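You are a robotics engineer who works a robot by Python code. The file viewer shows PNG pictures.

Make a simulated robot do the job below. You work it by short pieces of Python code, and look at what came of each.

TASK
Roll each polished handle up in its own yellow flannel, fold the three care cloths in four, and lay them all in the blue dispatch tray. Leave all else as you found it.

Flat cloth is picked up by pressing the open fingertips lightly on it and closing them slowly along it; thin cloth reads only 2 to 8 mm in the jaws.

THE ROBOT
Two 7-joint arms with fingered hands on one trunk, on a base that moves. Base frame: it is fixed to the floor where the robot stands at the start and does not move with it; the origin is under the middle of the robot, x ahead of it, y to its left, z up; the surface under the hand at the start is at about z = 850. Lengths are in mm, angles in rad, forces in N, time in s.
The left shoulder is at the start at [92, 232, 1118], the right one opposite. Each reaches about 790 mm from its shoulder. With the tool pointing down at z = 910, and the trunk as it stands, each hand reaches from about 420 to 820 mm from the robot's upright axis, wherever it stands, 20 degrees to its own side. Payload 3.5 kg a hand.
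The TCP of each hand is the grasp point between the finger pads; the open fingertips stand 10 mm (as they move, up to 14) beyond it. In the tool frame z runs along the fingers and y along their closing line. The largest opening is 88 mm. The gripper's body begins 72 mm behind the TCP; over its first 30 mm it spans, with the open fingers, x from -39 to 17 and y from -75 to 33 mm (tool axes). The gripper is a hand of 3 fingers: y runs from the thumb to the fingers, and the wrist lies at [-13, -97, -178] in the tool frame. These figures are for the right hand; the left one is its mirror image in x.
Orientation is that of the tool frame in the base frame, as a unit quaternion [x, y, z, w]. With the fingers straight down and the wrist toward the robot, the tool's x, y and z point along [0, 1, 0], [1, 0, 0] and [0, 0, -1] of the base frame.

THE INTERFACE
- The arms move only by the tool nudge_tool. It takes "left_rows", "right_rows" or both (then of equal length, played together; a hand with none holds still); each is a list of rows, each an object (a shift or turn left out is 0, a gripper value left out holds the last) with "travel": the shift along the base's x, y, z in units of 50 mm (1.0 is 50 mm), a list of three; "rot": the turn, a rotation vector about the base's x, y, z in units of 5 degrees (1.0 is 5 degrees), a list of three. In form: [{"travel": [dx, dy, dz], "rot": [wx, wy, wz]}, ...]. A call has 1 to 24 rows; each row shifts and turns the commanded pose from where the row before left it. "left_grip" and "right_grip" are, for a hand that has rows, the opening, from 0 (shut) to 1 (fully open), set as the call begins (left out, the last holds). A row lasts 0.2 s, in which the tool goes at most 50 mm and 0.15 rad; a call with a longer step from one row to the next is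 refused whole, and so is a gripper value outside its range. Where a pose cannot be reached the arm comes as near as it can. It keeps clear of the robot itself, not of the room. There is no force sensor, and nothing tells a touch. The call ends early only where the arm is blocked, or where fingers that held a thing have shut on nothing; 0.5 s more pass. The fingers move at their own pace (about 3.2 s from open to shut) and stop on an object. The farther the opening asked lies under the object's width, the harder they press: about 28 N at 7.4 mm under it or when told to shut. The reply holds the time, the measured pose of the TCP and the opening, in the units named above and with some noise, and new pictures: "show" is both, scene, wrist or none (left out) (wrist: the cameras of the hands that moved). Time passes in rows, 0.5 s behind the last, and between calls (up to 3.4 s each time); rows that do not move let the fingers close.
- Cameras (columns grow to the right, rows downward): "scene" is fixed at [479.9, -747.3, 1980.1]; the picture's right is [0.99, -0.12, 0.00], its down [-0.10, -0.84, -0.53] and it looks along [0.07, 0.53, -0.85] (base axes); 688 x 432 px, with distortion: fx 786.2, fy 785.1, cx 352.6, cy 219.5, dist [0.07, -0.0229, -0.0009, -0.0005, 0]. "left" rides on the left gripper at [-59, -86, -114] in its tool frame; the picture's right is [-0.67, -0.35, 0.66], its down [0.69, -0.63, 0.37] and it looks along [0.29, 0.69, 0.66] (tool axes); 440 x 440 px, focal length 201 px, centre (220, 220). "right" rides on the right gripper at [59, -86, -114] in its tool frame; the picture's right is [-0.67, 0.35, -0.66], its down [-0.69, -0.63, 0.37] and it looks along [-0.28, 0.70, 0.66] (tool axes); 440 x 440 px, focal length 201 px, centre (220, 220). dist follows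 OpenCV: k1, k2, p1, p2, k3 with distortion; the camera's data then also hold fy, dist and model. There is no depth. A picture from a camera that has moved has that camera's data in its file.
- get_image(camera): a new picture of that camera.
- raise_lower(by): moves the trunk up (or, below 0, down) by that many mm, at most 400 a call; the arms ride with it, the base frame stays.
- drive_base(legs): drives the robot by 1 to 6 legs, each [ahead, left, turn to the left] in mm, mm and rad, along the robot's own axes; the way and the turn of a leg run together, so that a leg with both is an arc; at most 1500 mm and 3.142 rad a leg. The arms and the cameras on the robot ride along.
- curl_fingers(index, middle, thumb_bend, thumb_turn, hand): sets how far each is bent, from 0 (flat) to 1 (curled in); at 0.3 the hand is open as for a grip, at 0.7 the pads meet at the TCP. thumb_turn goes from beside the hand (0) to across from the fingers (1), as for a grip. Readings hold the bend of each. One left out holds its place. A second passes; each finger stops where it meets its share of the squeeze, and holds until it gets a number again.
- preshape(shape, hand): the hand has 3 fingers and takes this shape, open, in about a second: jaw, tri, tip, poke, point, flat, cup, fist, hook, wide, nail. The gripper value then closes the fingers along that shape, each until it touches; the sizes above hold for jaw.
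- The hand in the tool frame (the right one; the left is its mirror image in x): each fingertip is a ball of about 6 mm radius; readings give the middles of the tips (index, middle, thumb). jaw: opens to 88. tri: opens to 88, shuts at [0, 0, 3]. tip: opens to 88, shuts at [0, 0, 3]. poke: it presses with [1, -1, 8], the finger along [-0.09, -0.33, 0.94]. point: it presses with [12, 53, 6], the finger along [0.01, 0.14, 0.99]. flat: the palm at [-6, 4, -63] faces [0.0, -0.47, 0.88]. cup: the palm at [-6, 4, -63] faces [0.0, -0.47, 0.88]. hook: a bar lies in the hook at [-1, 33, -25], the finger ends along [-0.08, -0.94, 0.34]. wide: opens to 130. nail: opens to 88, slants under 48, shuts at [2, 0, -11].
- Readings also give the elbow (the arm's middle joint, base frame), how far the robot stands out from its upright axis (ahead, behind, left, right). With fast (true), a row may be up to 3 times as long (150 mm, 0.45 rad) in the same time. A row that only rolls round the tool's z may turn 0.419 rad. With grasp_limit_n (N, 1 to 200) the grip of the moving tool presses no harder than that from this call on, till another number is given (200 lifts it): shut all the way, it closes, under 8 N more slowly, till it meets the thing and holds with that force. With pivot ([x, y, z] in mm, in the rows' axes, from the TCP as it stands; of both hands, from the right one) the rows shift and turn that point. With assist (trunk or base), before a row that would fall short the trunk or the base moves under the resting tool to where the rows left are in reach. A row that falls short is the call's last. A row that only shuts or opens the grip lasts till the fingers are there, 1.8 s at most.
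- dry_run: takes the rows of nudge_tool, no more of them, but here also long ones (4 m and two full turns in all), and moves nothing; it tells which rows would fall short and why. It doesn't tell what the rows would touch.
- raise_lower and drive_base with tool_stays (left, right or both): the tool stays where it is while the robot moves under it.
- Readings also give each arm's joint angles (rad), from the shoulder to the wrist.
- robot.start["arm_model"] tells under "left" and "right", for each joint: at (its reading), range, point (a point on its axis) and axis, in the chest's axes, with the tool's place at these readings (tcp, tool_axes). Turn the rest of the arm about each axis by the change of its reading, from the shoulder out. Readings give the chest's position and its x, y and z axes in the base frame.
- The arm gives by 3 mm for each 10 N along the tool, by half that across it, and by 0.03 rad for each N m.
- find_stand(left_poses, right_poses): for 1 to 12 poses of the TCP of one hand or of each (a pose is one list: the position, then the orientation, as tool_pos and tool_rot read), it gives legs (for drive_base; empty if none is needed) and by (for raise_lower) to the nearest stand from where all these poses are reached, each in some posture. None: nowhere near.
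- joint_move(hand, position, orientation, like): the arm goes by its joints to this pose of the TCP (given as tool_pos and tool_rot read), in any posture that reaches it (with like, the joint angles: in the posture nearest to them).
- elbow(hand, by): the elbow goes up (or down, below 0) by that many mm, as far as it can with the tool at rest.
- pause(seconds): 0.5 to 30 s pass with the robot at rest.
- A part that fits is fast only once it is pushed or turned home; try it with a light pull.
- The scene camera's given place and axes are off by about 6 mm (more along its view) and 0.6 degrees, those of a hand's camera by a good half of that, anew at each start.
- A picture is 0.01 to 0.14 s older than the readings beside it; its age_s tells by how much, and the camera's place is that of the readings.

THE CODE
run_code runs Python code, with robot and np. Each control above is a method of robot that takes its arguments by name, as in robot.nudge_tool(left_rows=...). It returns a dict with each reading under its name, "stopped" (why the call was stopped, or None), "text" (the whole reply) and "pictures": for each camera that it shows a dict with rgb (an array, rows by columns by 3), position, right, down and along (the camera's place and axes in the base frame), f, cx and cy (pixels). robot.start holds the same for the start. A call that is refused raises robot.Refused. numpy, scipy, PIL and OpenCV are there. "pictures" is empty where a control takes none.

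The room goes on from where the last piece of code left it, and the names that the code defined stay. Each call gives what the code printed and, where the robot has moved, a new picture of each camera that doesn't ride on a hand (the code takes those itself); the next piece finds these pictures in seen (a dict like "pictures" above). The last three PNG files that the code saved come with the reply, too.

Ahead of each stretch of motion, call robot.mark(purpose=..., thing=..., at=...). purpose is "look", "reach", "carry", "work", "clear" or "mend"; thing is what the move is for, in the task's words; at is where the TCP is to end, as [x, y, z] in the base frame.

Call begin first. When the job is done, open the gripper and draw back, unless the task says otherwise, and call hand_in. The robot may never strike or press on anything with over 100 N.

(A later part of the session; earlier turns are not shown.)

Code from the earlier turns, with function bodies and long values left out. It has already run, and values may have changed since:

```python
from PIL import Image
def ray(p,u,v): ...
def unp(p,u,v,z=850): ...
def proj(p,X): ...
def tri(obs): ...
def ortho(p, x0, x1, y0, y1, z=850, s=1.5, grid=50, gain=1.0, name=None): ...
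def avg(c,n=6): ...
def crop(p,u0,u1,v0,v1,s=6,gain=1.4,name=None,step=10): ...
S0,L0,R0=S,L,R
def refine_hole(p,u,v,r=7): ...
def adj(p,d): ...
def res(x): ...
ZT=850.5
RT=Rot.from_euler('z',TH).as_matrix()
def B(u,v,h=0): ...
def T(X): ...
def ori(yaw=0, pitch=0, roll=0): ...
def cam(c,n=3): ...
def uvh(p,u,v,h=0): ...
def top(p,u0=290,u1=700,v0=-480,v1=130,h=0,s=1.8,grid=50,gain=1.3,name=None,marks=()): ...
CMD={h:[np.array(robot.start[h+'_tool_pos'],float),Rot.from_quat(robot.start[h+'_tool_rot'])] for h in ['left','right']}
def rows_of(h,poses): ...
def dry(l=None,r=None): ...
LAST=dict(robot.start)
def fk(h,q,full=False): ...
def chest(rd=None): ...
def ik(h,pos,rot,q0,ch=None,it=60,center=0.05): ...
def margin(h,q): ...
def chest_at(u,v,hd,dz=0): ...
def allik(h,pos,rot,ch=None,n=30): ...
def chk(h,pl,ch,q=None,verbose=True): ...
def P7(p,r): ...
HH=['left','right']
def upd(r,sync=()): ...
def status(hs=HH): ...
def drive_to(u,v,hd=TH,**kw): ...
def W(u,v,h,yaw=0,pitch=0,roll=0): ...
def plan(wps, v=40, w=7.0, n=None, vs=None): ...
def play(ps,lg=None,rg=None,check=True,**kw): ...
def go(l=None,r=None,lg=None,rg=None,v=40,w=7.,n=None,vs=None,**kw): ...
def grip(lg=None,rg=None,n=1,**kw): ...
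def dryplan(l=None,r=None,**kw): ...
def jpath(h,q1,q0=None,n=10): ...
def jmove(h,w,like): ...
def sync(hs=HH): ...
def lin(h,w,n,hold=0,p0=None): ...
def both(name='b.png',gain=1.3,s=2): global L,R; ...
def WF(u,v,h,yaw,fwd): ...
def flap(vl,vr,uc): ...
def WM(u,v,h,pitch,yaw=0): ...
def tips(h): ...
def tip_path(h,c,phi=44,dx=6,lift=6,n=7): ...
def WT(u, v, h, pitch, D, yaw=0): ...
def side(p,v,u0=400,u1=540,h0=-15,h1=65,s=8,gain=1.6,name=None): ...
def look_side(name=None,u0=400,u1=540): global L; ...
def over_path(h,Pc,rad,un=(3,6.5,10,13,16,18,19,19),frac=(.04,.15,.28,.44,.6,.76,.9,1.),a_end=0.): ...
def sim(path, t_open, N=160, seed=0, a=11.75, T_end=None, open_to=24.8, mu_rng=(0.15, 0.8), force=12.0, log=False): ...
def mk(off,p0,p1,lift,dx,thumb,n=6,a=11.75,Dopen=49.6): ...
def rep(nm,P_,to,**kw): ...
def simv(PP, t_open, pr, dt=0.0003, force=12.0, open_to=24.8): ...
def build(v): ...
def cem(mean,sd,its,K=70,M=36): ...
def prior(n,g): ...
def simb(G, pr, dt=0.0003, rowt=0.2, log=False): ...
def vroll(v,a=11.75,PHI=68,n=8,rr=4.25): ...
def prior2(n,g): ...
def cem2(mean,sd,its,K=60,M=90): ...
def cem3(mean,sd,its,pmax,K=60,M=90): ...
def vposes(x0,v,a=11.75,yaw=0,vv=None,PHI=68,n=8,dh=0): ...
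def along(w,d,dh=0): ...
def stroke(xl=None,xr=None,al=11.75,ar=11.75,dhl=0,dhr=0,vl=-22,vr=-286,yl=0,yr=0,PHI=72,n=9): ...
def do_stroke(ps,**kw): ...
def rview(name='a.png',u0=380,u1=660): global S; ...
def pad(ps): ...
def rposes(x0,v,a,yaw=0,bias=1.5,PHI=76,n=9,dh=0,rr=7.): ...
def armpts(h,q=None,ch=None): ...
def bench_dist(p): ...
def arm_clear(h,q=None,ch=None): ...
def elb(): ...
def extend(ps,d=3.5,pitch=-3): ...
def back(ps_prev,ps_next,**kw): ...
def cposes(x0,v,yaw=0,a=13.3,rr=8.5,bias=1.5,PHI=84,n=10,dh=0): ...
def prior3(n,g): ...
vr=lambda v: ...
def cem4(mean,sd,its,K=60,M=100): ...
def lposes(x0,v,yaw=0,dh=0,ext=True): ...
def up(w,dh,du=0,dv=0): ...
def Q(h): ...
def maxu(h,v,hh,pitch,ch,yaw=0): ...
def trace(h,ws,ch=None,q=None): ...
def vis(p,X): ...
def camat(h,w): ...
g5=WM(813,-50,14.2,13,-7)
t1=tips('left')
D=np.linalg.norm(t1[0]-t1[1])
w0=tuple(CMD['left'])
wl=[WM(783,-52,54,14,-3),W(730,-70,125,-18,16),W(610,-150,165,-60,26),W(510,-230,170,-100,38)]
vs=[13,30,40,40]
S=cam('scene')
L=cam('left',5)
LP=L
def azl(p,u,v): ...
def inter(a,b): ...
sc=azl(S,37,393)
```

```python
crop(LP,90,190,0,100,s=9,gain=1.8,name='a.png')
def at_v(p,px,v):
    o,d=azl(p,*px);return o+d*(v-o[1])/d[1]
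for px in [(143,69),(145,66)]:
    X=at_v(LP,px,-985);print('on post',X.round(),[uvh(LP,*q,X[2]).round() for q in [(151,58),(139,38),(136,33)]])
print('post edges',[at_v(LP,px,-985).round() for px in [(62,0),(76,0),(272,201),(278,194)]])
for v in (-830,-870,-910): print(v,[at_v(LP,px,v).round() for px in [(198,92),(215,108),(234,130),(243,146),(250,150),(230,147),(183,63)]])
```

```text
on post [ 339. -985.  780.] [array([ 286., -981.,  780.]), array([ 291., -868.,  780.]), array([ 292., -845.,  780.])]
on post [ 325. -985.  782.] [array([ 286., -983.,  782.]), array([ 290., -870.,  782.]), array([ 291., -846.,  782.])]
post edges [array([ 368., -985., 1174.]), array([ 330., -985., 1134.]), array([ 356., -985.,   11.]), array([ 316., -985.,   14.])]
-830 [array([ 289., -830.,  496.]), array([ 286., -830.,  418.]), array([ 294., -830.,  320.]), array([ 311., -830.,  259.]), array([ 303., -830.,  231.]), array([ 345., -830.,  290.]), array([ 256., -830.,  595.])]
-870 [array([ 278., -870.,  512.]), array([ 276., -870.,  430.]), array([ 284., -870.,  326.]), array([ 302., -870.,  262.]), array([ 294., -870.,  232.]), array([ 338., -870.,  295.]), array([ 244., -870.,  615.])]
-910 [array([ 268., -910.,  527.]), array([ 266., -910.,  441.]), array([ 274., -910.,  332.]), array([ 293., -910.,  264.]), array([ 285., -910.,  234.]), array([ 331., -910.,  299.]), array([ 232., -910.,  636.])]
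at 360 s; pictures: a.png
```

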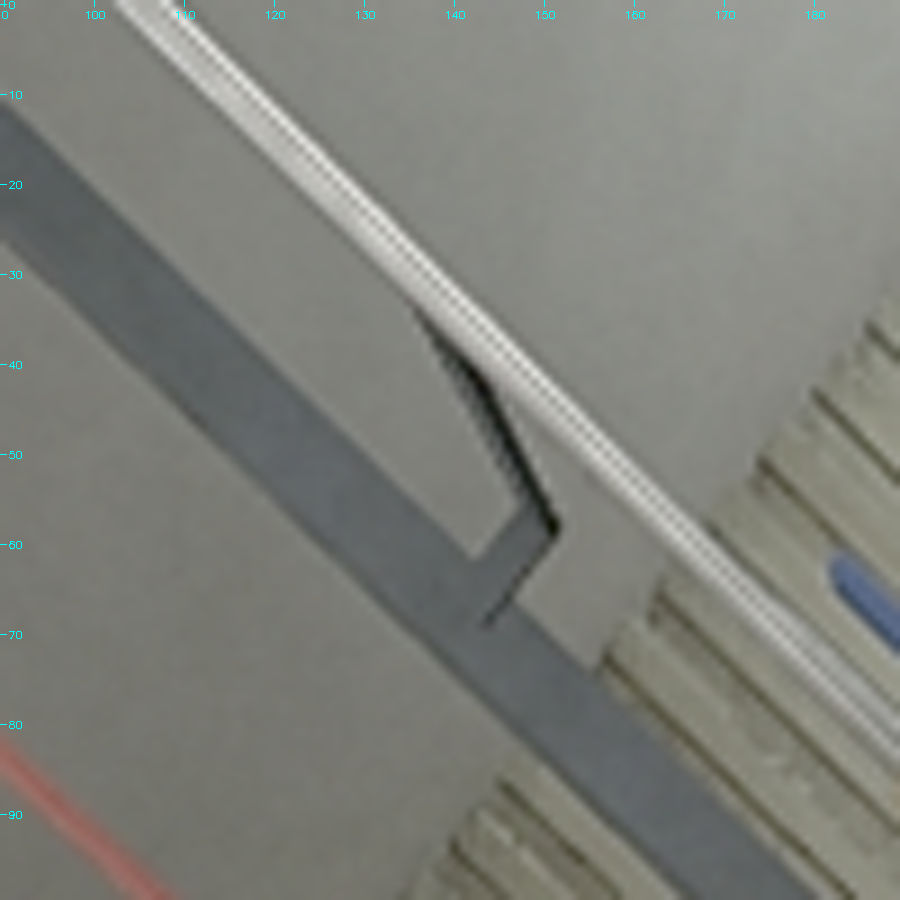

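```python
def unit_dist(P):
    lo=np.array([255,-960,215.]);hi=np.array([355,-800,640.]);return np.linalg.norm(np.maximum(np.maximum(lo-P,P-hi),0))
def pipe_clear(h,q=None,ch=None):
    pts,_=armpts(h,q,ch)
    return min(unit_dist(a+(b-a)*s) for a,b in zip(pts[2:-1],pts[3:]) for s in np.linspace(0,1,8))
def sim(ps,ch=None,q0=None,verbose=True):
    out={}
    for h in ps:
        q=Q(h) if q0 is None else q0[h];e_=0;m_=9;b_=999;p_=999;dq=0
        for w in ps[h]:
            q1,e,a,el=ik(h,w[0],w[1],q,ch,it=12,center=0.01);dq=max(dq,np.abs(q1-q).max());q=q1
            e_=max(e_,e+a*200);m_=min(m_,margin(h,q).min());b_=min(b_,arm_clear(h,q,ch));p_=min(p_,pipe_clear(h,q,ch))
        out[h]=q
        if verbose: print(h,len(ps[h]),'err %.0f margin %.2f bench %.0f pipe %.0f dq %.2f'%(e_,m_,b_,p_,dq),'q',q.round(2),'elbow',T(el).round())
    return out
print('pipe now',pipe_clear('right'))
cp,cR=chest();sh=RT@np.array([0,75.,0]);ch2=(cp+sh,cR)
save={h:list(CMD[h]) for h in HH}
for h in HH: CMD[h]=[CMD[h][0]+sh,CMD[h][1]]
ps=plan({'left':[W(430,-290,150,-70,15),W(345,-425,90,-45,0)],'right':[W(410,-510,140,45,0),W(340,-585,90,45,0)]})
for h in HH: CMD[h]=save[h]
q1=sim(ps,ch2)
```

```text
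pipe now 17.30825774287591
left 11 err 0 margin 0.35 bench 256 pipe 429 dq 0.41 q [ 1.82  0.02 -1.52  1.77  1.29 -1.43  1.96] elbow [403. -97. 345.]
right 11 err 0 margin 0.14 bench 269 pipe 84 dq 0.27 q [ 0.96  2.23 -1.54  2.35  2.59 -0.4  -1.12] elbow [  73. -704.  462.]
at 360 s; pictures: none, as the robot has not moved
```

```python
robot.mark(purpose='reach',thing='green care cloth, two near corners',at=B(335,-425,10).tolist())
r=drive_to(63,-200);print(r['stopped'],T([*LAST['robot x, y, heading'][:2],ZT]))
assert r['stopped'] is None
wl=[W(430,-290,150,-70,15),W(345,-420,85,-45,0)];wr=[W(410,-510,140,45,0),W(340,-585,85,45,0)]
dryplan(l=wl,r=wr)
go(l=wl,r=wr,lg=44,rg=44)
status();elb();print(pipe_clear('right'))
L=cam('left');R=cam('right');both('b.png')
im=np.hstack([top(p,280,520,-680,-370,h=5,s=2.7,grid=20,gain=1.5) for p in (L,R)]);Image.fromarray(im).save('a.png')
```

```text
None [  61.1  -200.93    0.  ]
11 rows: ['every row is in reach', 'left fingertips at the last pose, as now bent (base frame): [[448.0, -354.0, 933.0], [456.0, -342.0, 933.0], [408.0, -323.0, 933.0]]']
left uvh [ 344.7 -423.5   85.1] err [-0.3 -3.5  0.1] rot err [ 0.1  0.  -0.1] gap 43.0 bend [0.5, 0.5, 0.51, 1.0] 
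     tips [[360.9, -447.2, 82.6], [370.6, -437.5, 82.8], [324.1, -403.5, 82.6]] q [1.857, 0.023, -1.546, 1.787, 1.288, -1.398, 1.979]
right uvh [ 340.2 -588.7   84. ] err [ 0.2 -3.7 -1. ] rot err [0.4 0.  0.2] gap 43.6 bend [0.5, 0.5, 0.51, 1.0] 
     tips [[356.3, -565.2, 80.3], [366.3, -574.8, 79.9], [319.5, -609.2, 81.2]] q [0.942, 2.232, -1.541, 2.349, 2.649, -0.387, -1.197]
elbows [array([401., -98., 354.]), array([  75., -705.,  462.])] [266, 264]
119.11987041602586
at 365 s; pictures: scene, b.png, a.png
```

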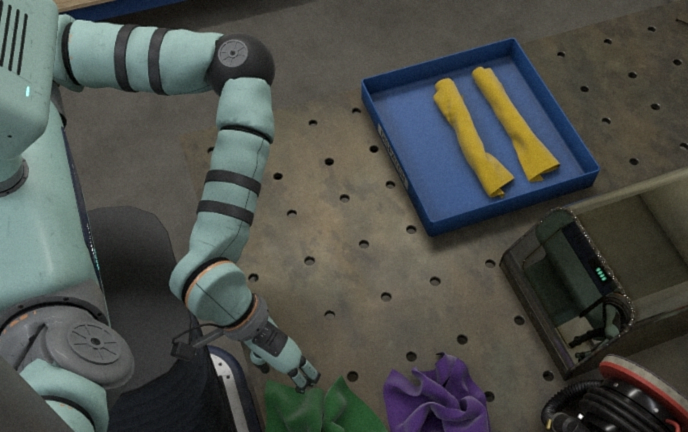

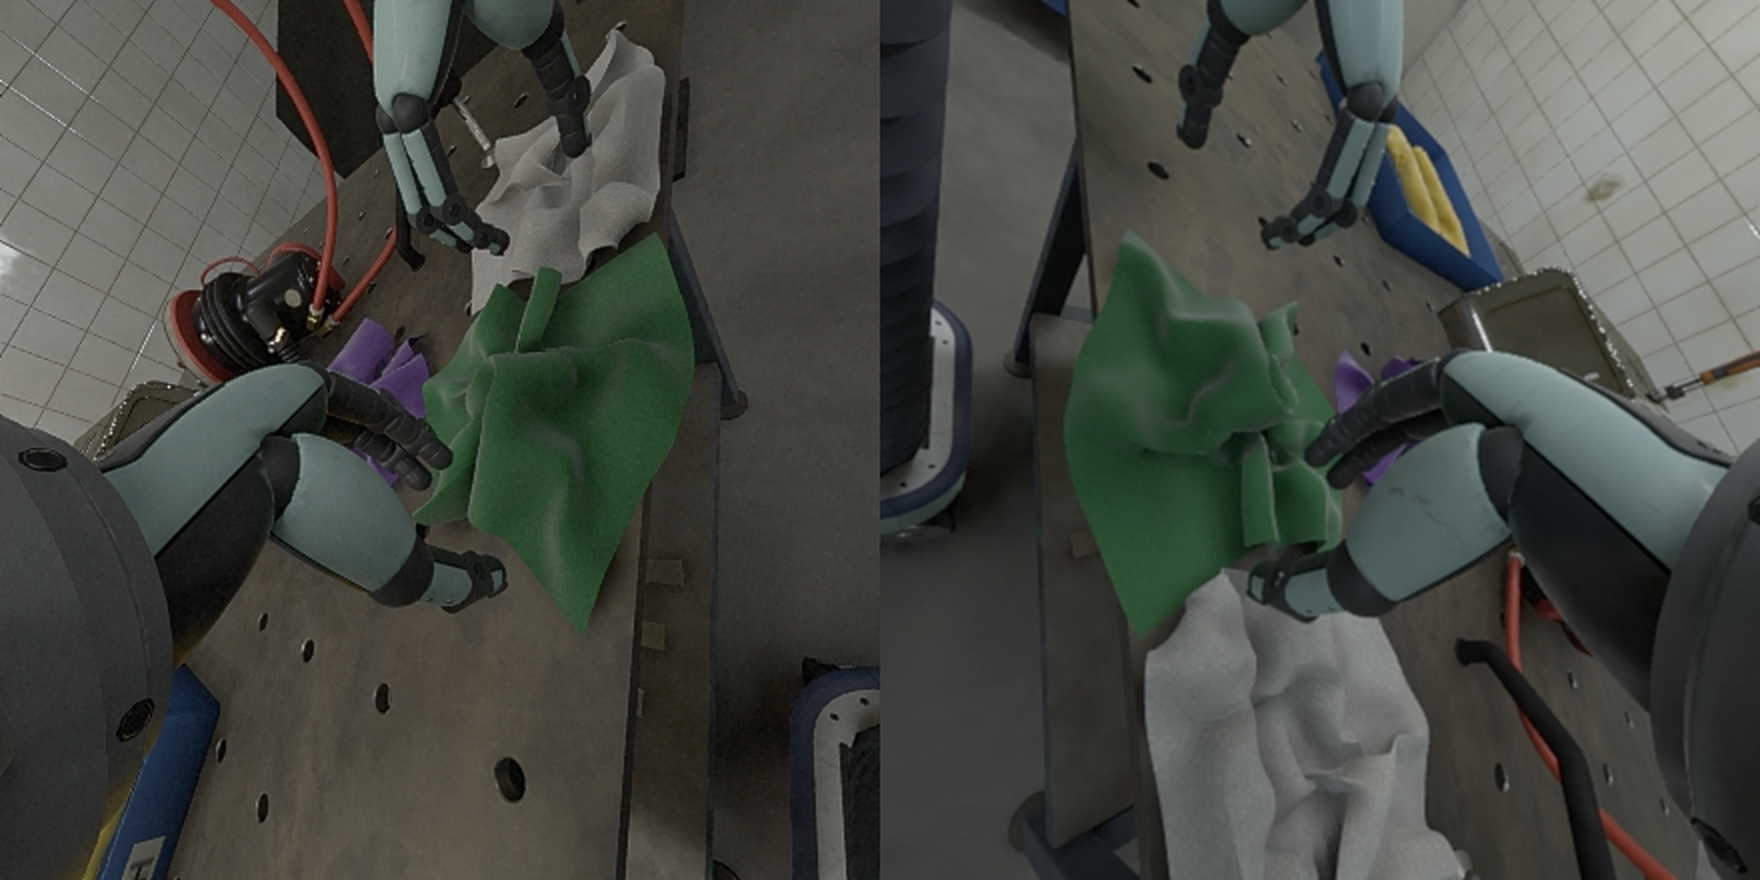

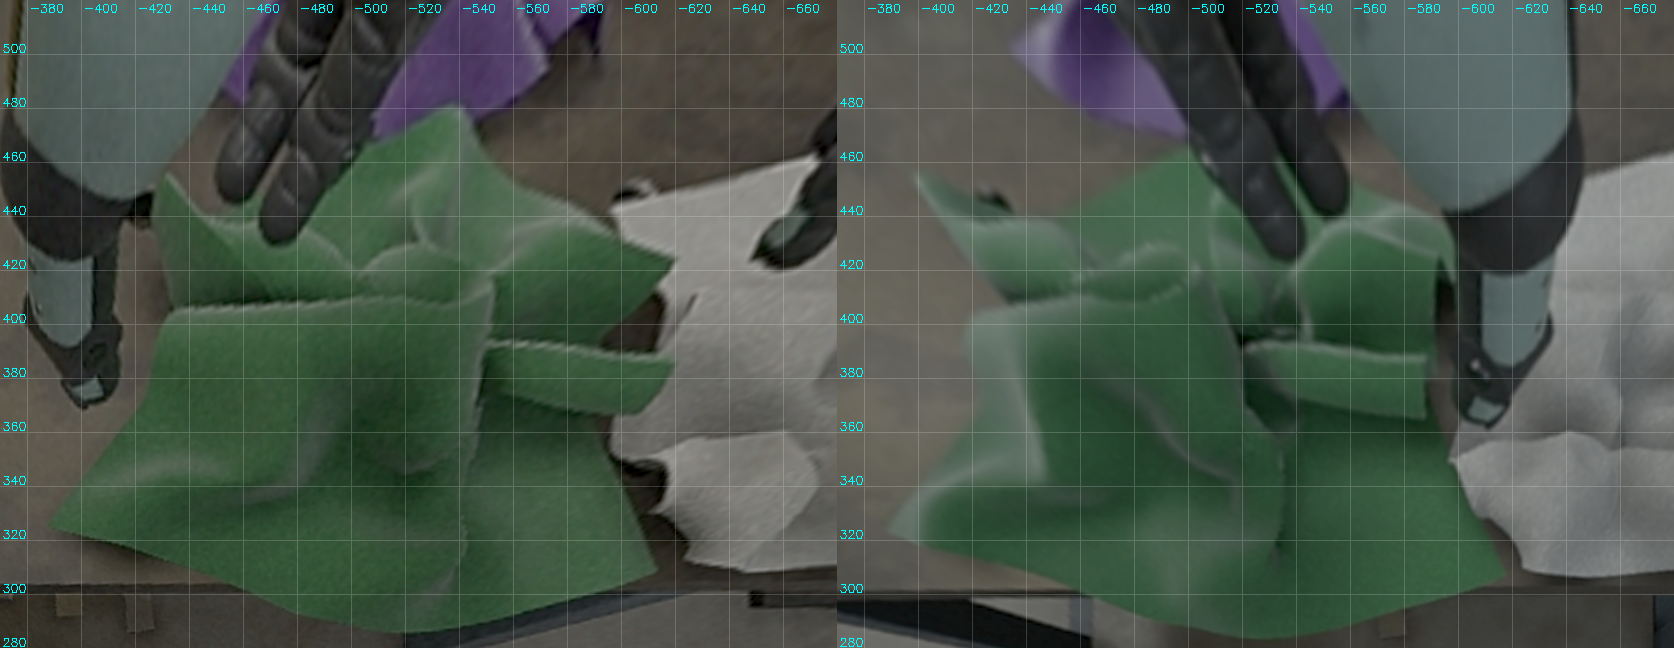

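```python
sync()
def tri2(a,b,pa=None,pb=None):
    X,e=tri([(pa or L,*a),(pb or R,*b)]);return T(X).round(1),round(e[0],1)
print('near-left',tri2((292,316),(124,115)),'near-right',tri2((328,116),(130,319)))
def PW(thumb,yaw,D=52.5,h=8.4):
    c,s=np.cos(np.radians(yaw)),np.sin(np.radians(yaw));return W(thumb[0]+c*D/2,thumb[1]+s*D/2,h,yaw,0)
pl=PW((329,-403),-42);pr=PW((316,-603),33)
v0=-200;hs=100
seqL=[up(pl,25),pl,along(pl,14),W(380,-400,110,-40,0),W(430,v0+hs-60,250,-25,0),W(430,v0+hs,250,-20,0),W(580,v0+hs,110,-20,0),W(450,v0+hs,12,-20,0)]
seqR=[up(pr,25),pr,along(pr,14),W(380,-580,110,33,0),W(430,v0-hs-60,250,25,0),W(430,v0-hs,250,20,0),W(580,v0-hs,110,20,0),W(450,v0-hs,12,20,0)]
for k in (2,4,6,8):
    print(k);sim(plan({'left':seqL[:k],'right':seqR[:k]},v=25))
dryplan(l=seqL,r=seqR)
```

```text
near-left (array([ 324.2, -388.8,    3.9]), 0.4) near-right (array([ 309.8, -618.3,   -1. ]), 0.1)
2
left 5 err 0 margin 0.34 bench 187 pipe 431 dq 0.04 q [ 1.67 -0.06 -1.67  1.68  1.1  -1.38  2.03] elbow [ 395. -102.  290.]
right 5 err 0 margin 0.15 bench 190 pipe 112 dq 0.16 q [ 0.65  2.02 -1.49  2.32  2.29  0.06 -1.02] elbow [ 122. -726.  425.]
4
left 9 err 0 margin 0.33 bench 186 pipe 429 dq 0.07 q [ 1.82  0.13 -1.48  1.81  1.34 -1.47  1.96] elbow [413. -67. 356.]
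right 9 err 0 margin 0.13 bench 189 pipe 104 dq 0.38 q [ 0.42  2.26 -0.94  2.35  2.66 -0.19 -0.93] elbow [ 111. -690.  493.]
6
left 23 err 0 margin 0.04 bench 187 pipe 429 dq 0.09 q [ 1.86  1.26 -1.28  2.47  1.79 -1.53  1.83] elbow [325. 231. 449.]
right 23 err 24 margin 0.02 bench 189 pipe 104 dq 0.35 q [-0.5   2.55  1.04  2.33  1.79 -0.92  1.6 ] elbow [ 234. -601.  540.]
8
left 38 err 0 margin 0.05 bench 187 pipe 429 dq 0.10 q [ 1.14  0.98 -1.44  2.31  0.88 -1.47  1.85] elbow [348. 225. 255.]
right 38 err 223 margin 0.02 bench 189 pipe 104 dq 0.36 q [-1.13  2.55  0.94  2.27  0.67 -1.04  2.36] elbow [ 297. -629.  443.]
28 rows: ['every row is in reach', 'left fingertips at the last pose, as now bent (base frame): [[488.0, -6.0, 860.0], [490.0, 8.0, 860.0], [432.0, 6.0, 860.0]]']
at 365 s; pictures: scene
```

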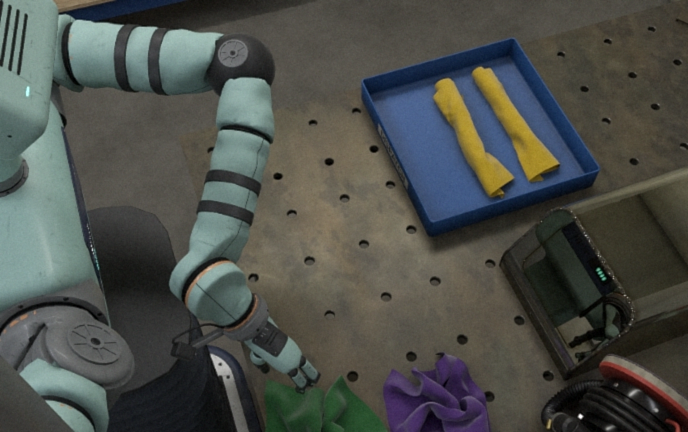

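```python
def swivel(h,q,dz,ch=None,w=None):
    w=w or CMD[h];q=q.copy();z0=armpts(h,q,ch)[0][3][2]
    for k in range(400):
        P_,R_,pts,axs=fk(h,q,True);J=np.concatenate([np.cross(axs,P_-pts).T/200,axs.T]);n=np.linalg.svd(J)[2][-1]
        z=armpts(h,q,ch)[0][3][2]
        if (z-z0-dz)*np.sign(dz)>=0: break
        if (armpts(h,q+n*.01,ch)[0][3][2]-z)*dz<0: n=-n
        q=ik(h,w[0],w[1],q+n*.02,ch,it=3,center=0)[0]
    return q
for dz in (-80,-160,-240):
    q=swivel('right',Q('right'),dz);print(dz,q.round(2),armpts('right',q)[0][3].round(),round(pipe_clear('right',q)))
    for k in (2,4,6,8): sim(plan({'right':seqR[:k]},v=25),q0={'right':q})
```

```text
-80 [ 1.89  2.35 -2.3   2.31  2.12 -0.73 -0.63] [  25. -718.  382.] 119
right 5 err 0 margin 0.11 bench 190 pipe 120 dq 0.23 q [ 1.65  2.08 -2.45  2.29  1.23 -0.11  0.01] elbow [  94. -730.  404.]
right 9 err 1 margin 0.02 bench 189 pipe 112 dq 0.40 q [ 1.55  2.21 -1.91  2.36  1.9  -0.53 -0.18] elbow [  63. -720.  421.]
right 22 err 14 margin 0.02 bench 189 pipe 100 dq 0.41 q [ 1.92  1.24 -1.34  2.46  1.78 -1.5   1.84] elbow [ 327. -630.  458.]
right 37 err 13 margin 0.02 bench 189 pipe 100 dq 0.41 q [ 1.19  0.97 -1.49  2.31  0.88 -1.47  1.9 ] elbow [ 356. -623.  262.]
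-160 [ 2.29  2.55 -2.5   2.29  2.01 -1.07 -0.43] [   2. -708.  308.] 123
right 5 err 16 margin 0.02 bench 190 pipe 121 dq 0.28 q [ 1.76  2.1  -2.55  2.28  1.31 -0.14 -0.08] elbow [  88. -730.  399.]
right 9 err 24 margin 0.02 bench 190 pipe 112 dq 0.42 q [ 1.56  2.21 -1.91  2.36  1.9  -0.53 -0.18] elbow [  63. -721.  421.]
right 22 err 25 margin 0.02 bench 190 pipe 101 dq 0.44 q [ 1.93  1.24 -1.34  2.46  1.78 -1.5   1.84] elbow [ 326. -630.  459.]
right 37 err 24 margin 0.02 bench 190 pipe 100 dq 0.44 q [ 1.19  0.97 -1.49  2.31  0.88 -1.46  1.9 ] elbow [ 357. -623.  262.]
-240 [ 2.29  2.55 -2.5   2.29  2.01 -1.07 -0.43] [   2. -708.  308.] 123
right 5 err 16 margin 0.02 bench 190 pipe 121 dq 0.28 q [ 1.76  2.1  -2.55  2.28  1.31 -0.14 -0.08] elbow [  88. -730.  399.]
right 9 err 24 margin 0.02 bench 190 pipe 112 dq 0.42 q [ 1.56  2.21 -1.91  2.36  1.9  -0.53 -0.18] elbow [  63. -721.  421.]
right 22 err 25 margin 0.02 bench 190 pipe 101 dq 0.44 q [ 1.93  1.24 -1.34  2.46  1.78 -1.5   1.84] elbow [ 326. -630.  459.]
right 37 err 24 margin 0.02 bench 190 pipe 100 dq 0.44 q [ 1.19  0.97 -1.49  2.31  0.88 -1.46  1.9 ] elbow [ 357. -623.  262.]
at 365 s; pictures: none, as the robot has not moved
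```

```python
def pair(u,v,h,hs,yaw=15,pitch=0): return W(u,v+hs,h,-yaw,pitch),W(u,v-hs,h,yaw,pitch)
el_,er_=along(pl,14),along(pr,14)
A=[(up(el_,12),up(er_,12)),pair(375,-490,75,85,32,-5),pair(430,-400,170,98,22,-15),pair(440,-290,215,100,15,-20),pair(425,-200,215,100,15,-20)]
Bp=[pair(480,-200,170,100,15,-20),pair(590,-200,105,100,15,-10),pair(540,-200,80,100,15,0),pair(470,-200,12,100,15,0)]
sl=[up(pl,25),pl,el_]+[a[0] for a in A+Bp];sr=[up(pr,25),pr,er_]+[a[1] for a in A+Bp]
for k in (3,5,6,7,8,10,12):
    print(k);sim(plan({'left':sl[:k],'right':sr[:k]},v=20))
dryplan(l=sl,r=sr)
```

```text
3
left 6 err 0 margin 0.33 bench 186 pipe 428 dq 0.05 q [ 1.66 -0.07 -1.66  1.61  1.1  -1.35  1.97] elbow [ 393. -105.  287.]
right 6 err 0 margin 0.15 bench 188 pipe 107 dq 0.40 q [ 0.23  2.   -1.02  2.3   2.65  0.08 -1.32] elbow [ 134. -727.  422.]
5
left 10 err 0 margin 0.34 bench 187 pipe 426 dq 0.09 q [ 1.78  0.04 -1.52  1.7   1.42 -1.54  2.06] elbow [405. -89. 334.]
right 10 err 0 margin 0.15 bench 189 pipe 109 dq 0.27 q [-0.08  2.28 -0.53  2.33  2.61 -0.04 -0.89] elbow [ 158. -682.  497.]
6
left 17 err 0 margin 0.33 bench 186 pipe 426 dq 0.11 q [ 1.89  0.43 -1.39  1.84  1.86 -1.63  1.95] elbow [422.  11. 406.]
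right 17 err 18 margin 0.02 bench 188 pipe 107 dq 0.45 q [-0.17  2.54  0.05  2.25  2.28 -0.49  0.35] elbow [ 189. -615.  552.]
7
left 23 err 0 margin 0.33 bench 186 pipe 426 dq 0.11 q [ 1.91  0.8  -1.38  2.04  2.09 -1.66  1.9 ] elbow [399. 116. 441.]
right 23 err 14 margin 0.02 bench 188 pipe 107 dq 0.46 q [-0.5   2.55  0.77  2.14  2.27 -1.    1.06] elbow [ 237. -606.  534.]
8
left 28 err 0 margin 0.25 bench 186 pipe 426 dq 0.11 q [ 1.84  1.12 -1.35  2.26  2.1  -1.64  1.79] elbow [355. 203. 438.]
right 28 err 64 margin 0.02 bench 188 pipe 107 dq 0.42 q [-0.9   2.55  1.35  2.11  2.15 -1.3   1.52] elbow [ 279. -612.  491.]
10
left 38 err 0 margin 0.26 bench 186 pipe 426 dq 0.11 q [ 1.49  0.9  -1.34  1.76  1.55 -1.38  1.4 ] elbow [392. 178. 334.]
right 38 err 229 margin 0.02 bench 188 pipe 107 dq 0.43 q [-1.13  2.55  1.2   1.7   1.67 -0.88  1.32] elbow [ 297. -625.  449.]
12
left 46 err 0 margin 0.26 bench 186 pipe 426 dq 0.15 q [ 1.16  0.95 -1.43  2.25  0.92 -1.5   1.92] elbow [355. 216. 255.]
right 46 err 237 margin 0.02 bench 188 pipe 107 dq 0.42 q [-1.13  2.55  0.96  2.22  0.74 -1.06  2.38] elbow [ 297. -629.  443.]
25 rows: ['every row is in reach', 'left fingertips at the last pose, as now bent (base frame): [[508.0, 1.0, 860.0], [509.0, 15.0, 860.0], [451.0, 8.0, 860.0]]']
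at 365 s; pictures: scene
```

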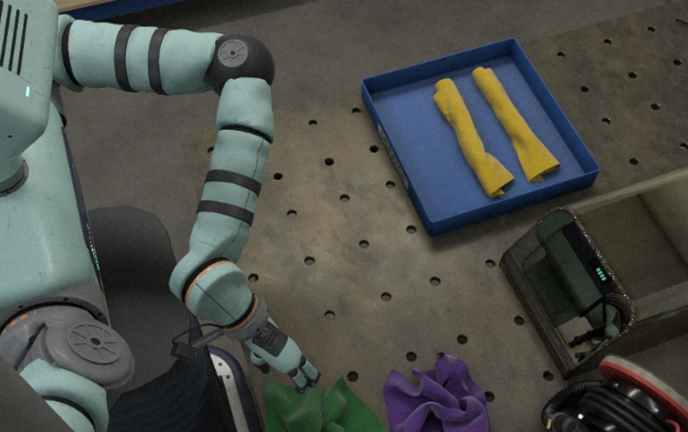

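```python
cp,cR=chest()
def shifted(du,dv=0):
    q={}
    for h in HH:
        qq=Q(h)
        for s in np.linspace(0,1,8)[1:]: qq=ik(h,CMD[h][0],CMD[h][1],qq,(cp+RT@np.array([du*s,dv*s,0]),cR),it=10,center=0.01)[0]
        q[h]=qq
    return (cp+RT@np.array([du,dv,0.]),cR),q
for du,dv,dz in [(-45,0,0),(-45,0,-60),(-45,-30,0),(-45,-30,-60)]:
    ch2,q0=shifted(du,dv)
    if dz: q0['right']=swivel('right',q0['right'],dz,ch2)
    print('---',du,dv,dz,q0['right'].round(2),armpts('right',q0['right'],ch2)[0][3].round())
    for k in (3,6,8,12): sim(plan({'right':sr[:k]},v=20),ch2,q0)
    print(maxu('left',-165,20,25,ch2),maxu('left',25,20,25,ch2))
```

```text
--- -45 0 0 [ 0.95  2.09 -1.44  2.23  2.5  -0.44 -0.94] [  62. -720.  440.]
right 6 err 0 margin 0.25 bench 188 pipe 115 dq 0.40 q [ 0.56  1.89 -1.21  2.21  1.22 -0.15  0.26] elbow [ 100. -734.  395.]
right 16 err 0 margin 0.25 bench 188 pipe 106 dq 0.44 q [ 1.11  1.62 -0.89  2.17  1.95 -1.4   0.9 ] elbow [ 179. -722.  375.]
right 27 err 0 margin 0.25 bench 188 pipe 101 dq 0.43 q [ 1.68  1.03 -1.19  2.08  2.1  -1.8   1.74] elbow [ 331. -599.  398.]
right 44 err 0 margin 0.25 bench 188 pipe 101 dq 0.44 q [ 1.07  0.89 -1.25  2.09  0.97 -1.47  1.71] elbow [ 308. -613.  229.]
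(765, 0.42, 0.45) (800, 0.32, 0.35)
--- -45 0 -60 [ 2.11  2.2  -2.46  2.2   2.11 -0.71 -0.57] [  26. -730.  379.]
right 6 err 0 margin 0.12 bench 188 pipe 114 dq 0.26 q [ 1.59  1.88 -2.3   2.19  0.99 -0.11  0.41] elbow [ 109. -731.  404.]
right 16 err 0 margin 0.11 bench 188 pipe 114 dq 0.41 q [ 1.87  1.68 -1.78  2.18  1.91 -1.13  0.8 ] elbow [ 177. -707.  434.]
right 27 err 0 margin 0.11 bench 188 pipe 112 dq 0.38 q [ 2.04  1.08 -1.63  2.09  2.08 -1.41  1.56] elbow [ 308. -586.  476.]
right 44 err 0 margin 0.11 bench 188 pipe 113 dq 0.43 q [ 1.37  0.92 -1.6   2.09  0.93 -1.29  1.89] elbow [ 335. -600.  296.]
(765, 0.42, 0.45) (800, 0.32, 0.35)
--- -45 -30 0 [ 0.81  2.07 -1.26  2.31  2.27 -0.37 -0.7 ] [  72. -751.  440.]
right 6 err 0 margin 0.18 bench 188 pipe 99 dq 0.56 q [ 0.57  1.85 -1.19  2.28  0.84 -0.26  0.71] elbow [ 106. -766.  384.]
right 16 err 0 margin 0.17 bench 188 pipe 78 dq 0.56 q [ 1.21  1.55 -0.97  2.2   1.92 -1.44  1.02] elbow [ 201. -743.  373.]
right 27 err 0 margin 0.17 bench 188 pipe 74 dq 0.54 q [ 1.75  0.94 -1.25  2.04  2.09 -1.77  1.78] elbow [ 344. -602.  408.]
right 44 err 0 margin 0.17 bench 188 pipe 75 dq 0.56 q [ 1.16  0.81 -1.33  2.04  0.98 -1.5   1.8 ] elbow [ 328. -616.  235.]
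(775, 0.41, 0.44) (795, 0.43, 0.47)
--- -45 -30 -60 [ 2.18  2.17 -2.53  2.28  1.94 -0.66 -0.39] [  36. -762.  379.]
right 6 err 0 margin 0.05 bench 188 pipe 94 dq 0.50 q [ 1.61  1.83 -2.32  2.27  0.41 -0.2   1.08] elbow [ 125. -759.  402.]
right 16 err 0 margin 0.04 bench 188 pipe 93 dq 0.61 q [ 2.    1.59 -1.91  2.21  1.87 -1.09  0.91] elbow [ 197. -724.  449.]
right 27 err 0 margin 0.04 bench 188 pipe 92 dq 0.59 q [ 2.12  0.97 -1.7   2.04  2.09 -1.35  1.59] elbow [ 317. -585.  491.]
right 44 err 0 margin 0.04 bench 188 pipe 92 dq 0.61 q [ 1.45  0.83 -1.66  2.05  0.96 -1.31  1.98] elbow [ 353. -600.  304.]
(775, 0.41, 0.44) (795, 0.43, 0.47)
at 365 s; pictures: none, as the robot has not moved
```

```python
r=drive_to(17,-201,tool_stays='both');print(r['stopped'],T([*LAST['robot x, y, heading'][:2],ZT]))
assert r['stopped'] is None
go(l=[up(pl,22),pl],r=[up(pr,22),pr],vs=[22,8],lg=40,rg=40)
status();elb()
both('b.png')
```

```text
None [  14.32 -203.74    0.  ]
left uvh [ 348.7 -420.3    9.8] err [0.2 0.3 1.4] rot err [ 0.2 -0.3 -0.1] gap 39.7 bend [0.52, 0.52, 0.53, 1.0] 
     tips [[364.9, -441.8, 6.4], [373.8, -431.1, 7.2], [329.9, -403.1, 7.0]] q [1.67, -0.007, -1.663, 1.597, 1.094, -1.271, 1.883]
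right uvh [ 338.6 -588.8   10.4] err [ 0.5 -0.1  2. ] rot err [ 0.2 -0.3  0. ] gap 39.4 bend [0.52, 0.53, 0.52, 1.0] 
     tips [[357.6, -570.0, 7.9], [365.1, -582.9, 7.3], [317.1, -603.1, 7.3]] q [0.415, 1.946, -1.11, 2.224, 1.278, -0.075, 0.154]
elbows [array([359., -88., 294.]), array([  93., -730.,  408.])] [191, 195]
at 369 s; pictures: scene, b.png
```

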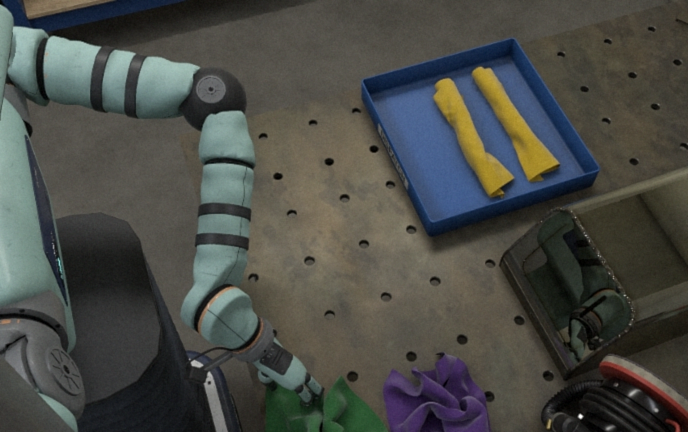

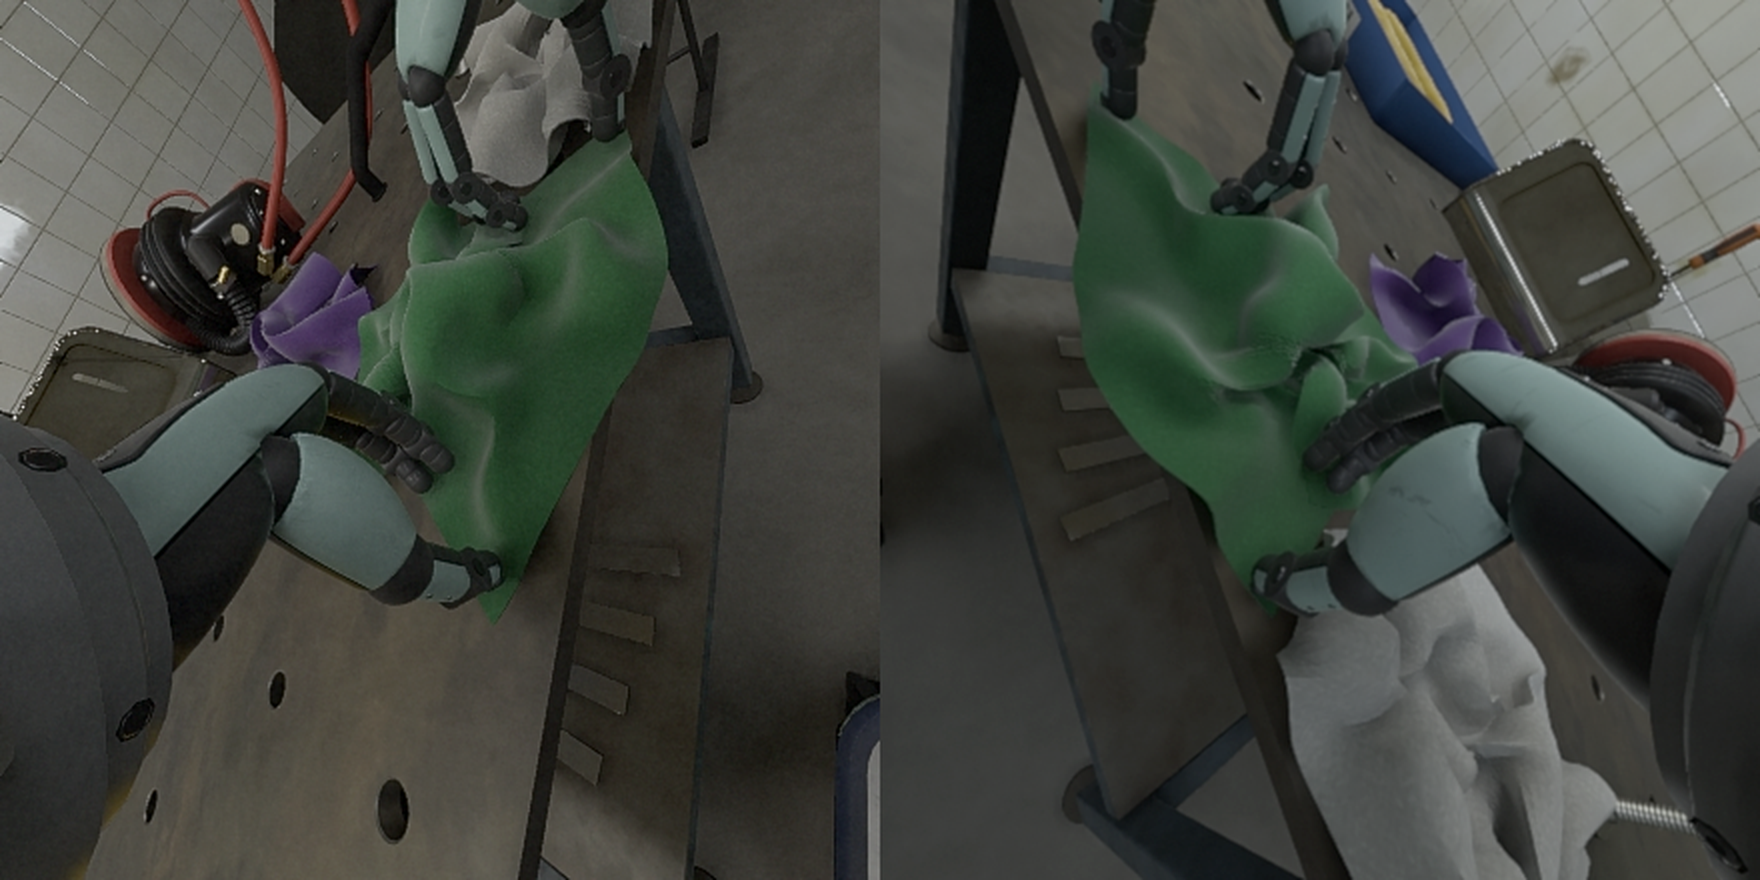

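```python
L=cam('left',6);R=cam('right',6)
im=np.hstack([crop(L,195,295,70,170,s=8,gain=1.7),crop(R,170,270,165,265,s=8,gain=1.7)]);Image.fromarray(im).save('a.png')
```

```text
at 369 s; pictures: a.png
```

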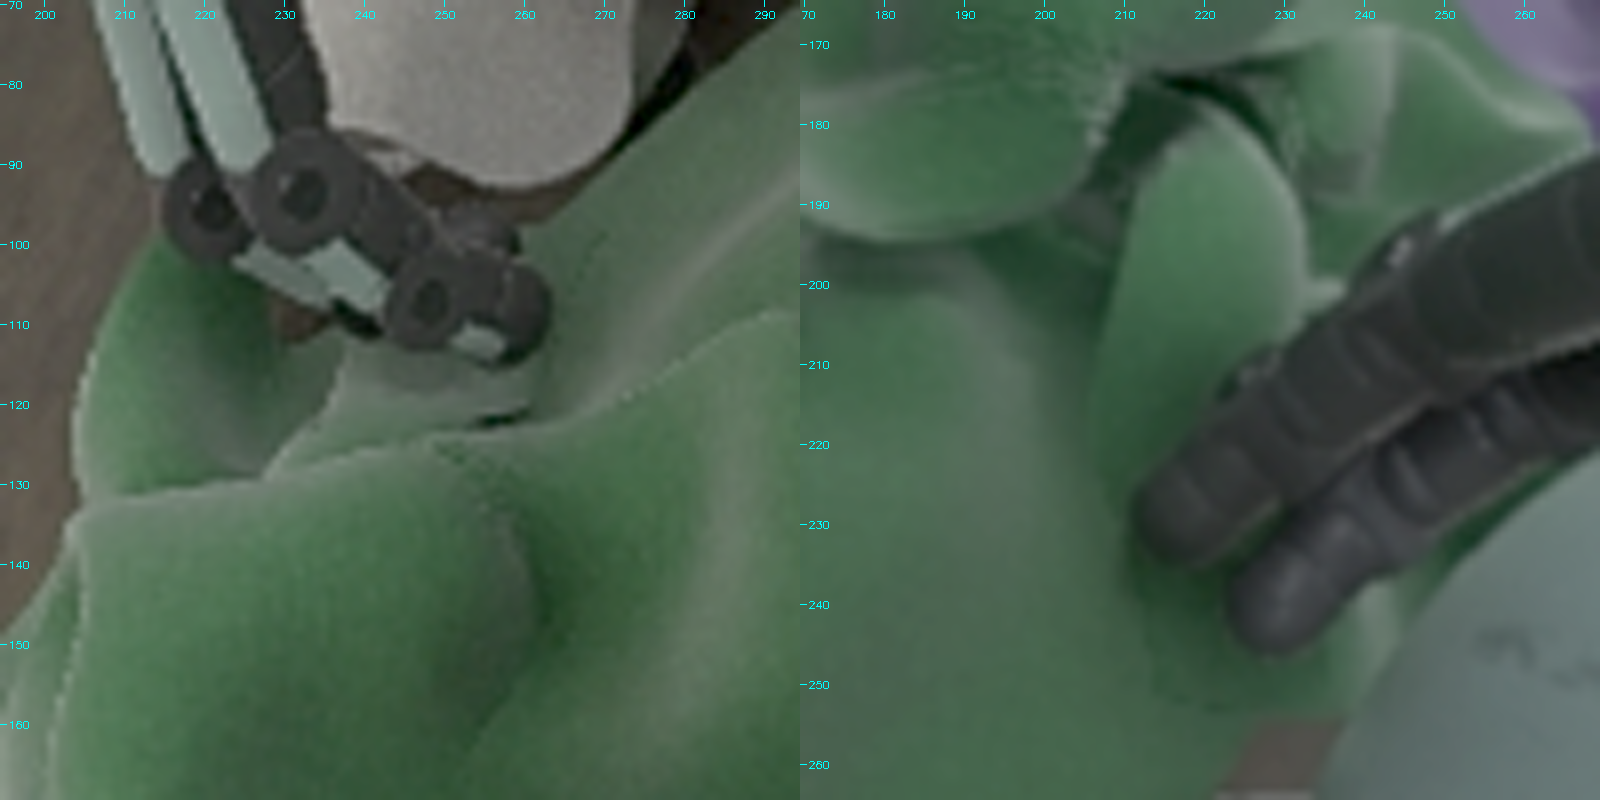

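```python
pr2=PW((316,-603),52)
mid=PW((316,-603),42,h=21)
go(r=[up(pr,9),mid,up(pr2,8),pr2],vs=[8,8,8,6],w=6)
status()
el_,er_=along(pl,13),along(pr2,13)
play({'left':lin('left',el_,7,2),'right':lin('right',er_,7,2)},lg=0,rg=0,grasp_limit_n=15)
robot.mark(purpose='work',thing='green care cloth: lift and spread',at=B(425,-100,215).tolist())
go(l=[up(el_,12),W(372,-420,60,-36,-4)],r=[up(er_,12),W(360,-575,60,42,-4)],vs=[7,16])
status();both('b.png')
```

```text
left uvh [ 348.3 -420.3    9.8] err [-0.2  0.2  1.4] rot err [ 0.2 -0.3 -0.1] gap 39.8 bend [0.52, 0.52, 0.53, 1.0] 
     tips [[364.5, -441.8, 6.4], [374.5, -430.5, 7.0], [328.7, -401.7, 6.2]] q [1.67, -0.007, -1.663, 1.597, 1.096, -1.272, 1.883]
right uvh [ 332.6 -581.1   10.2] err [0.5 1.2 1.8] rot err [ 0.1 -0.2  0. ] gap 39.7 bend [0.51, 0.53, 0.52, 1.0] 
     tips [[344.5, -557.2, 7.6], [355.8, -566.9, 7.0], [317.0, -601.6, 7.2]] q [0.595, 1.915, -1.251, 2.145, 2.569, -0.319, -1.271]
left uvh [ 372.4 -420.1   59.7] err [ 0.4 -0.1 -0.3] rot err [ 0.2 -0.3  0.1] gap 0.0 bend [0.7, 0.71, 0.7, 1.0] 
     tips [[370.8, -425.9, 56.3], [379.1, -414.8, 57.1], [364.3, -416.2, 56.2]] q [1.785, 0.028, -1.571, 1.552, 1.353, -1.342, 1.85]
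right uvh [ 361.1 -575.9   60.2] err [ 1.1 -0.9  0.2] rot err [-0.  -0.1 -0.3] gap 0.0 bend [0.71, 0.71, 0.7, 1.0] 
     tips [[357.8, -571.8, 57.0], [368.3, -580.6, 56.7], [354.6, -583.3, 56.4]] q [0.67, 1.974, -1.114, 2.225, 1.998, -0.424, -0.365]
at 375 s; pictures: scene, b.png
```

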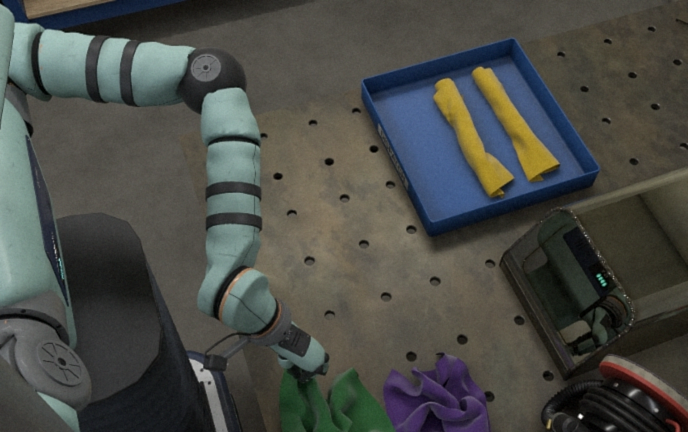

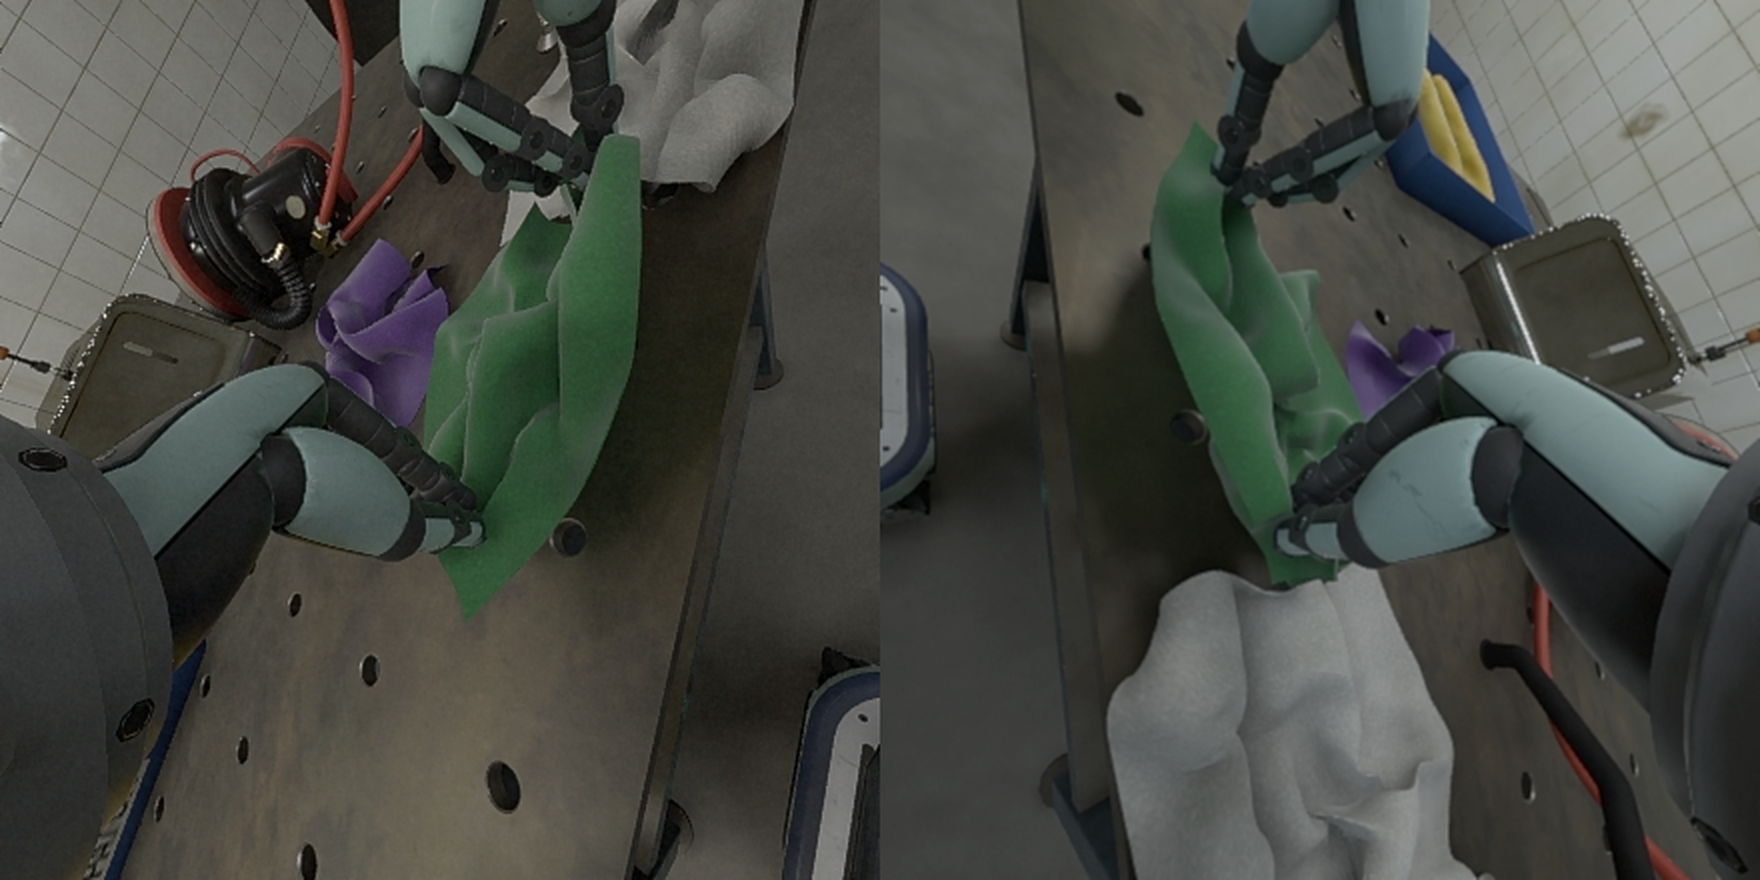

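```python
A=[pair(410,-450,160,82,33,-12),pair(430,-330,218,86,28,-18),pair(420,-215,222,88,25,-20)]
sl=[a[0] for a in A];sr=[a[1] for a in A]
sim(plan({'left':sl,'right':sr},v=30))
go(l=sl,r=sr,v=30)
status();elb();both('b.png');S=cam('scene');Image.fromarray(S['rgb']).resize((1376,864),Image.LANCZOS).save('a.png')
```

```text
left 14 err 0 margin 0.45 bench 260 pipe 427 dq 0.11 q [ 1.84  1.01 -1.35  2.07  2.1  -1.6   1.51] elbow [331. 177. 433.]
right 14 err 0 margin 0.29 bench 260 pipe 101 dq 0.19 q [ 1.64  1.04 -1.12  2.09  2.13 -1.8   1.55] elbow [ 329. -605.  391.]
left uvh [ 420.5 -126.   222. ] err [0.5 1.  0. ] rot err [-0.2 -0.  -0.2] gap 0.0 bend [0.7, 0.71, 0.7, 1.0] 
     tips [[419.1, -131.5, 218.2], [425.4, -119.1, 218.8], [411.3, -123.4, 221.1]] q [1.878, 1.025, -1.379, 2.08, 2.108, -1.576, 1.508]
right uvh [ 420.6 -301.9  222.4] err [0.6 1.1 0.4] rot err [-0.1  0.1 -0.1] gap 0.0 bend [0.71, 0.7, 0.7, 1.0] 
     tips [[415.5, -298.9, 221.4], [426.0, -307.8, 216.9], [414.5, -310.0, 222.4]] q [1.632, 1.04, -1.093, 2.105, 2.143, -1.834, 1.58]
elbows [array([329., 179., 440.]), array([ 331., -603.,  388.])] [398, 374]
at 379 s; pictures: scene, b.png, a.png
```

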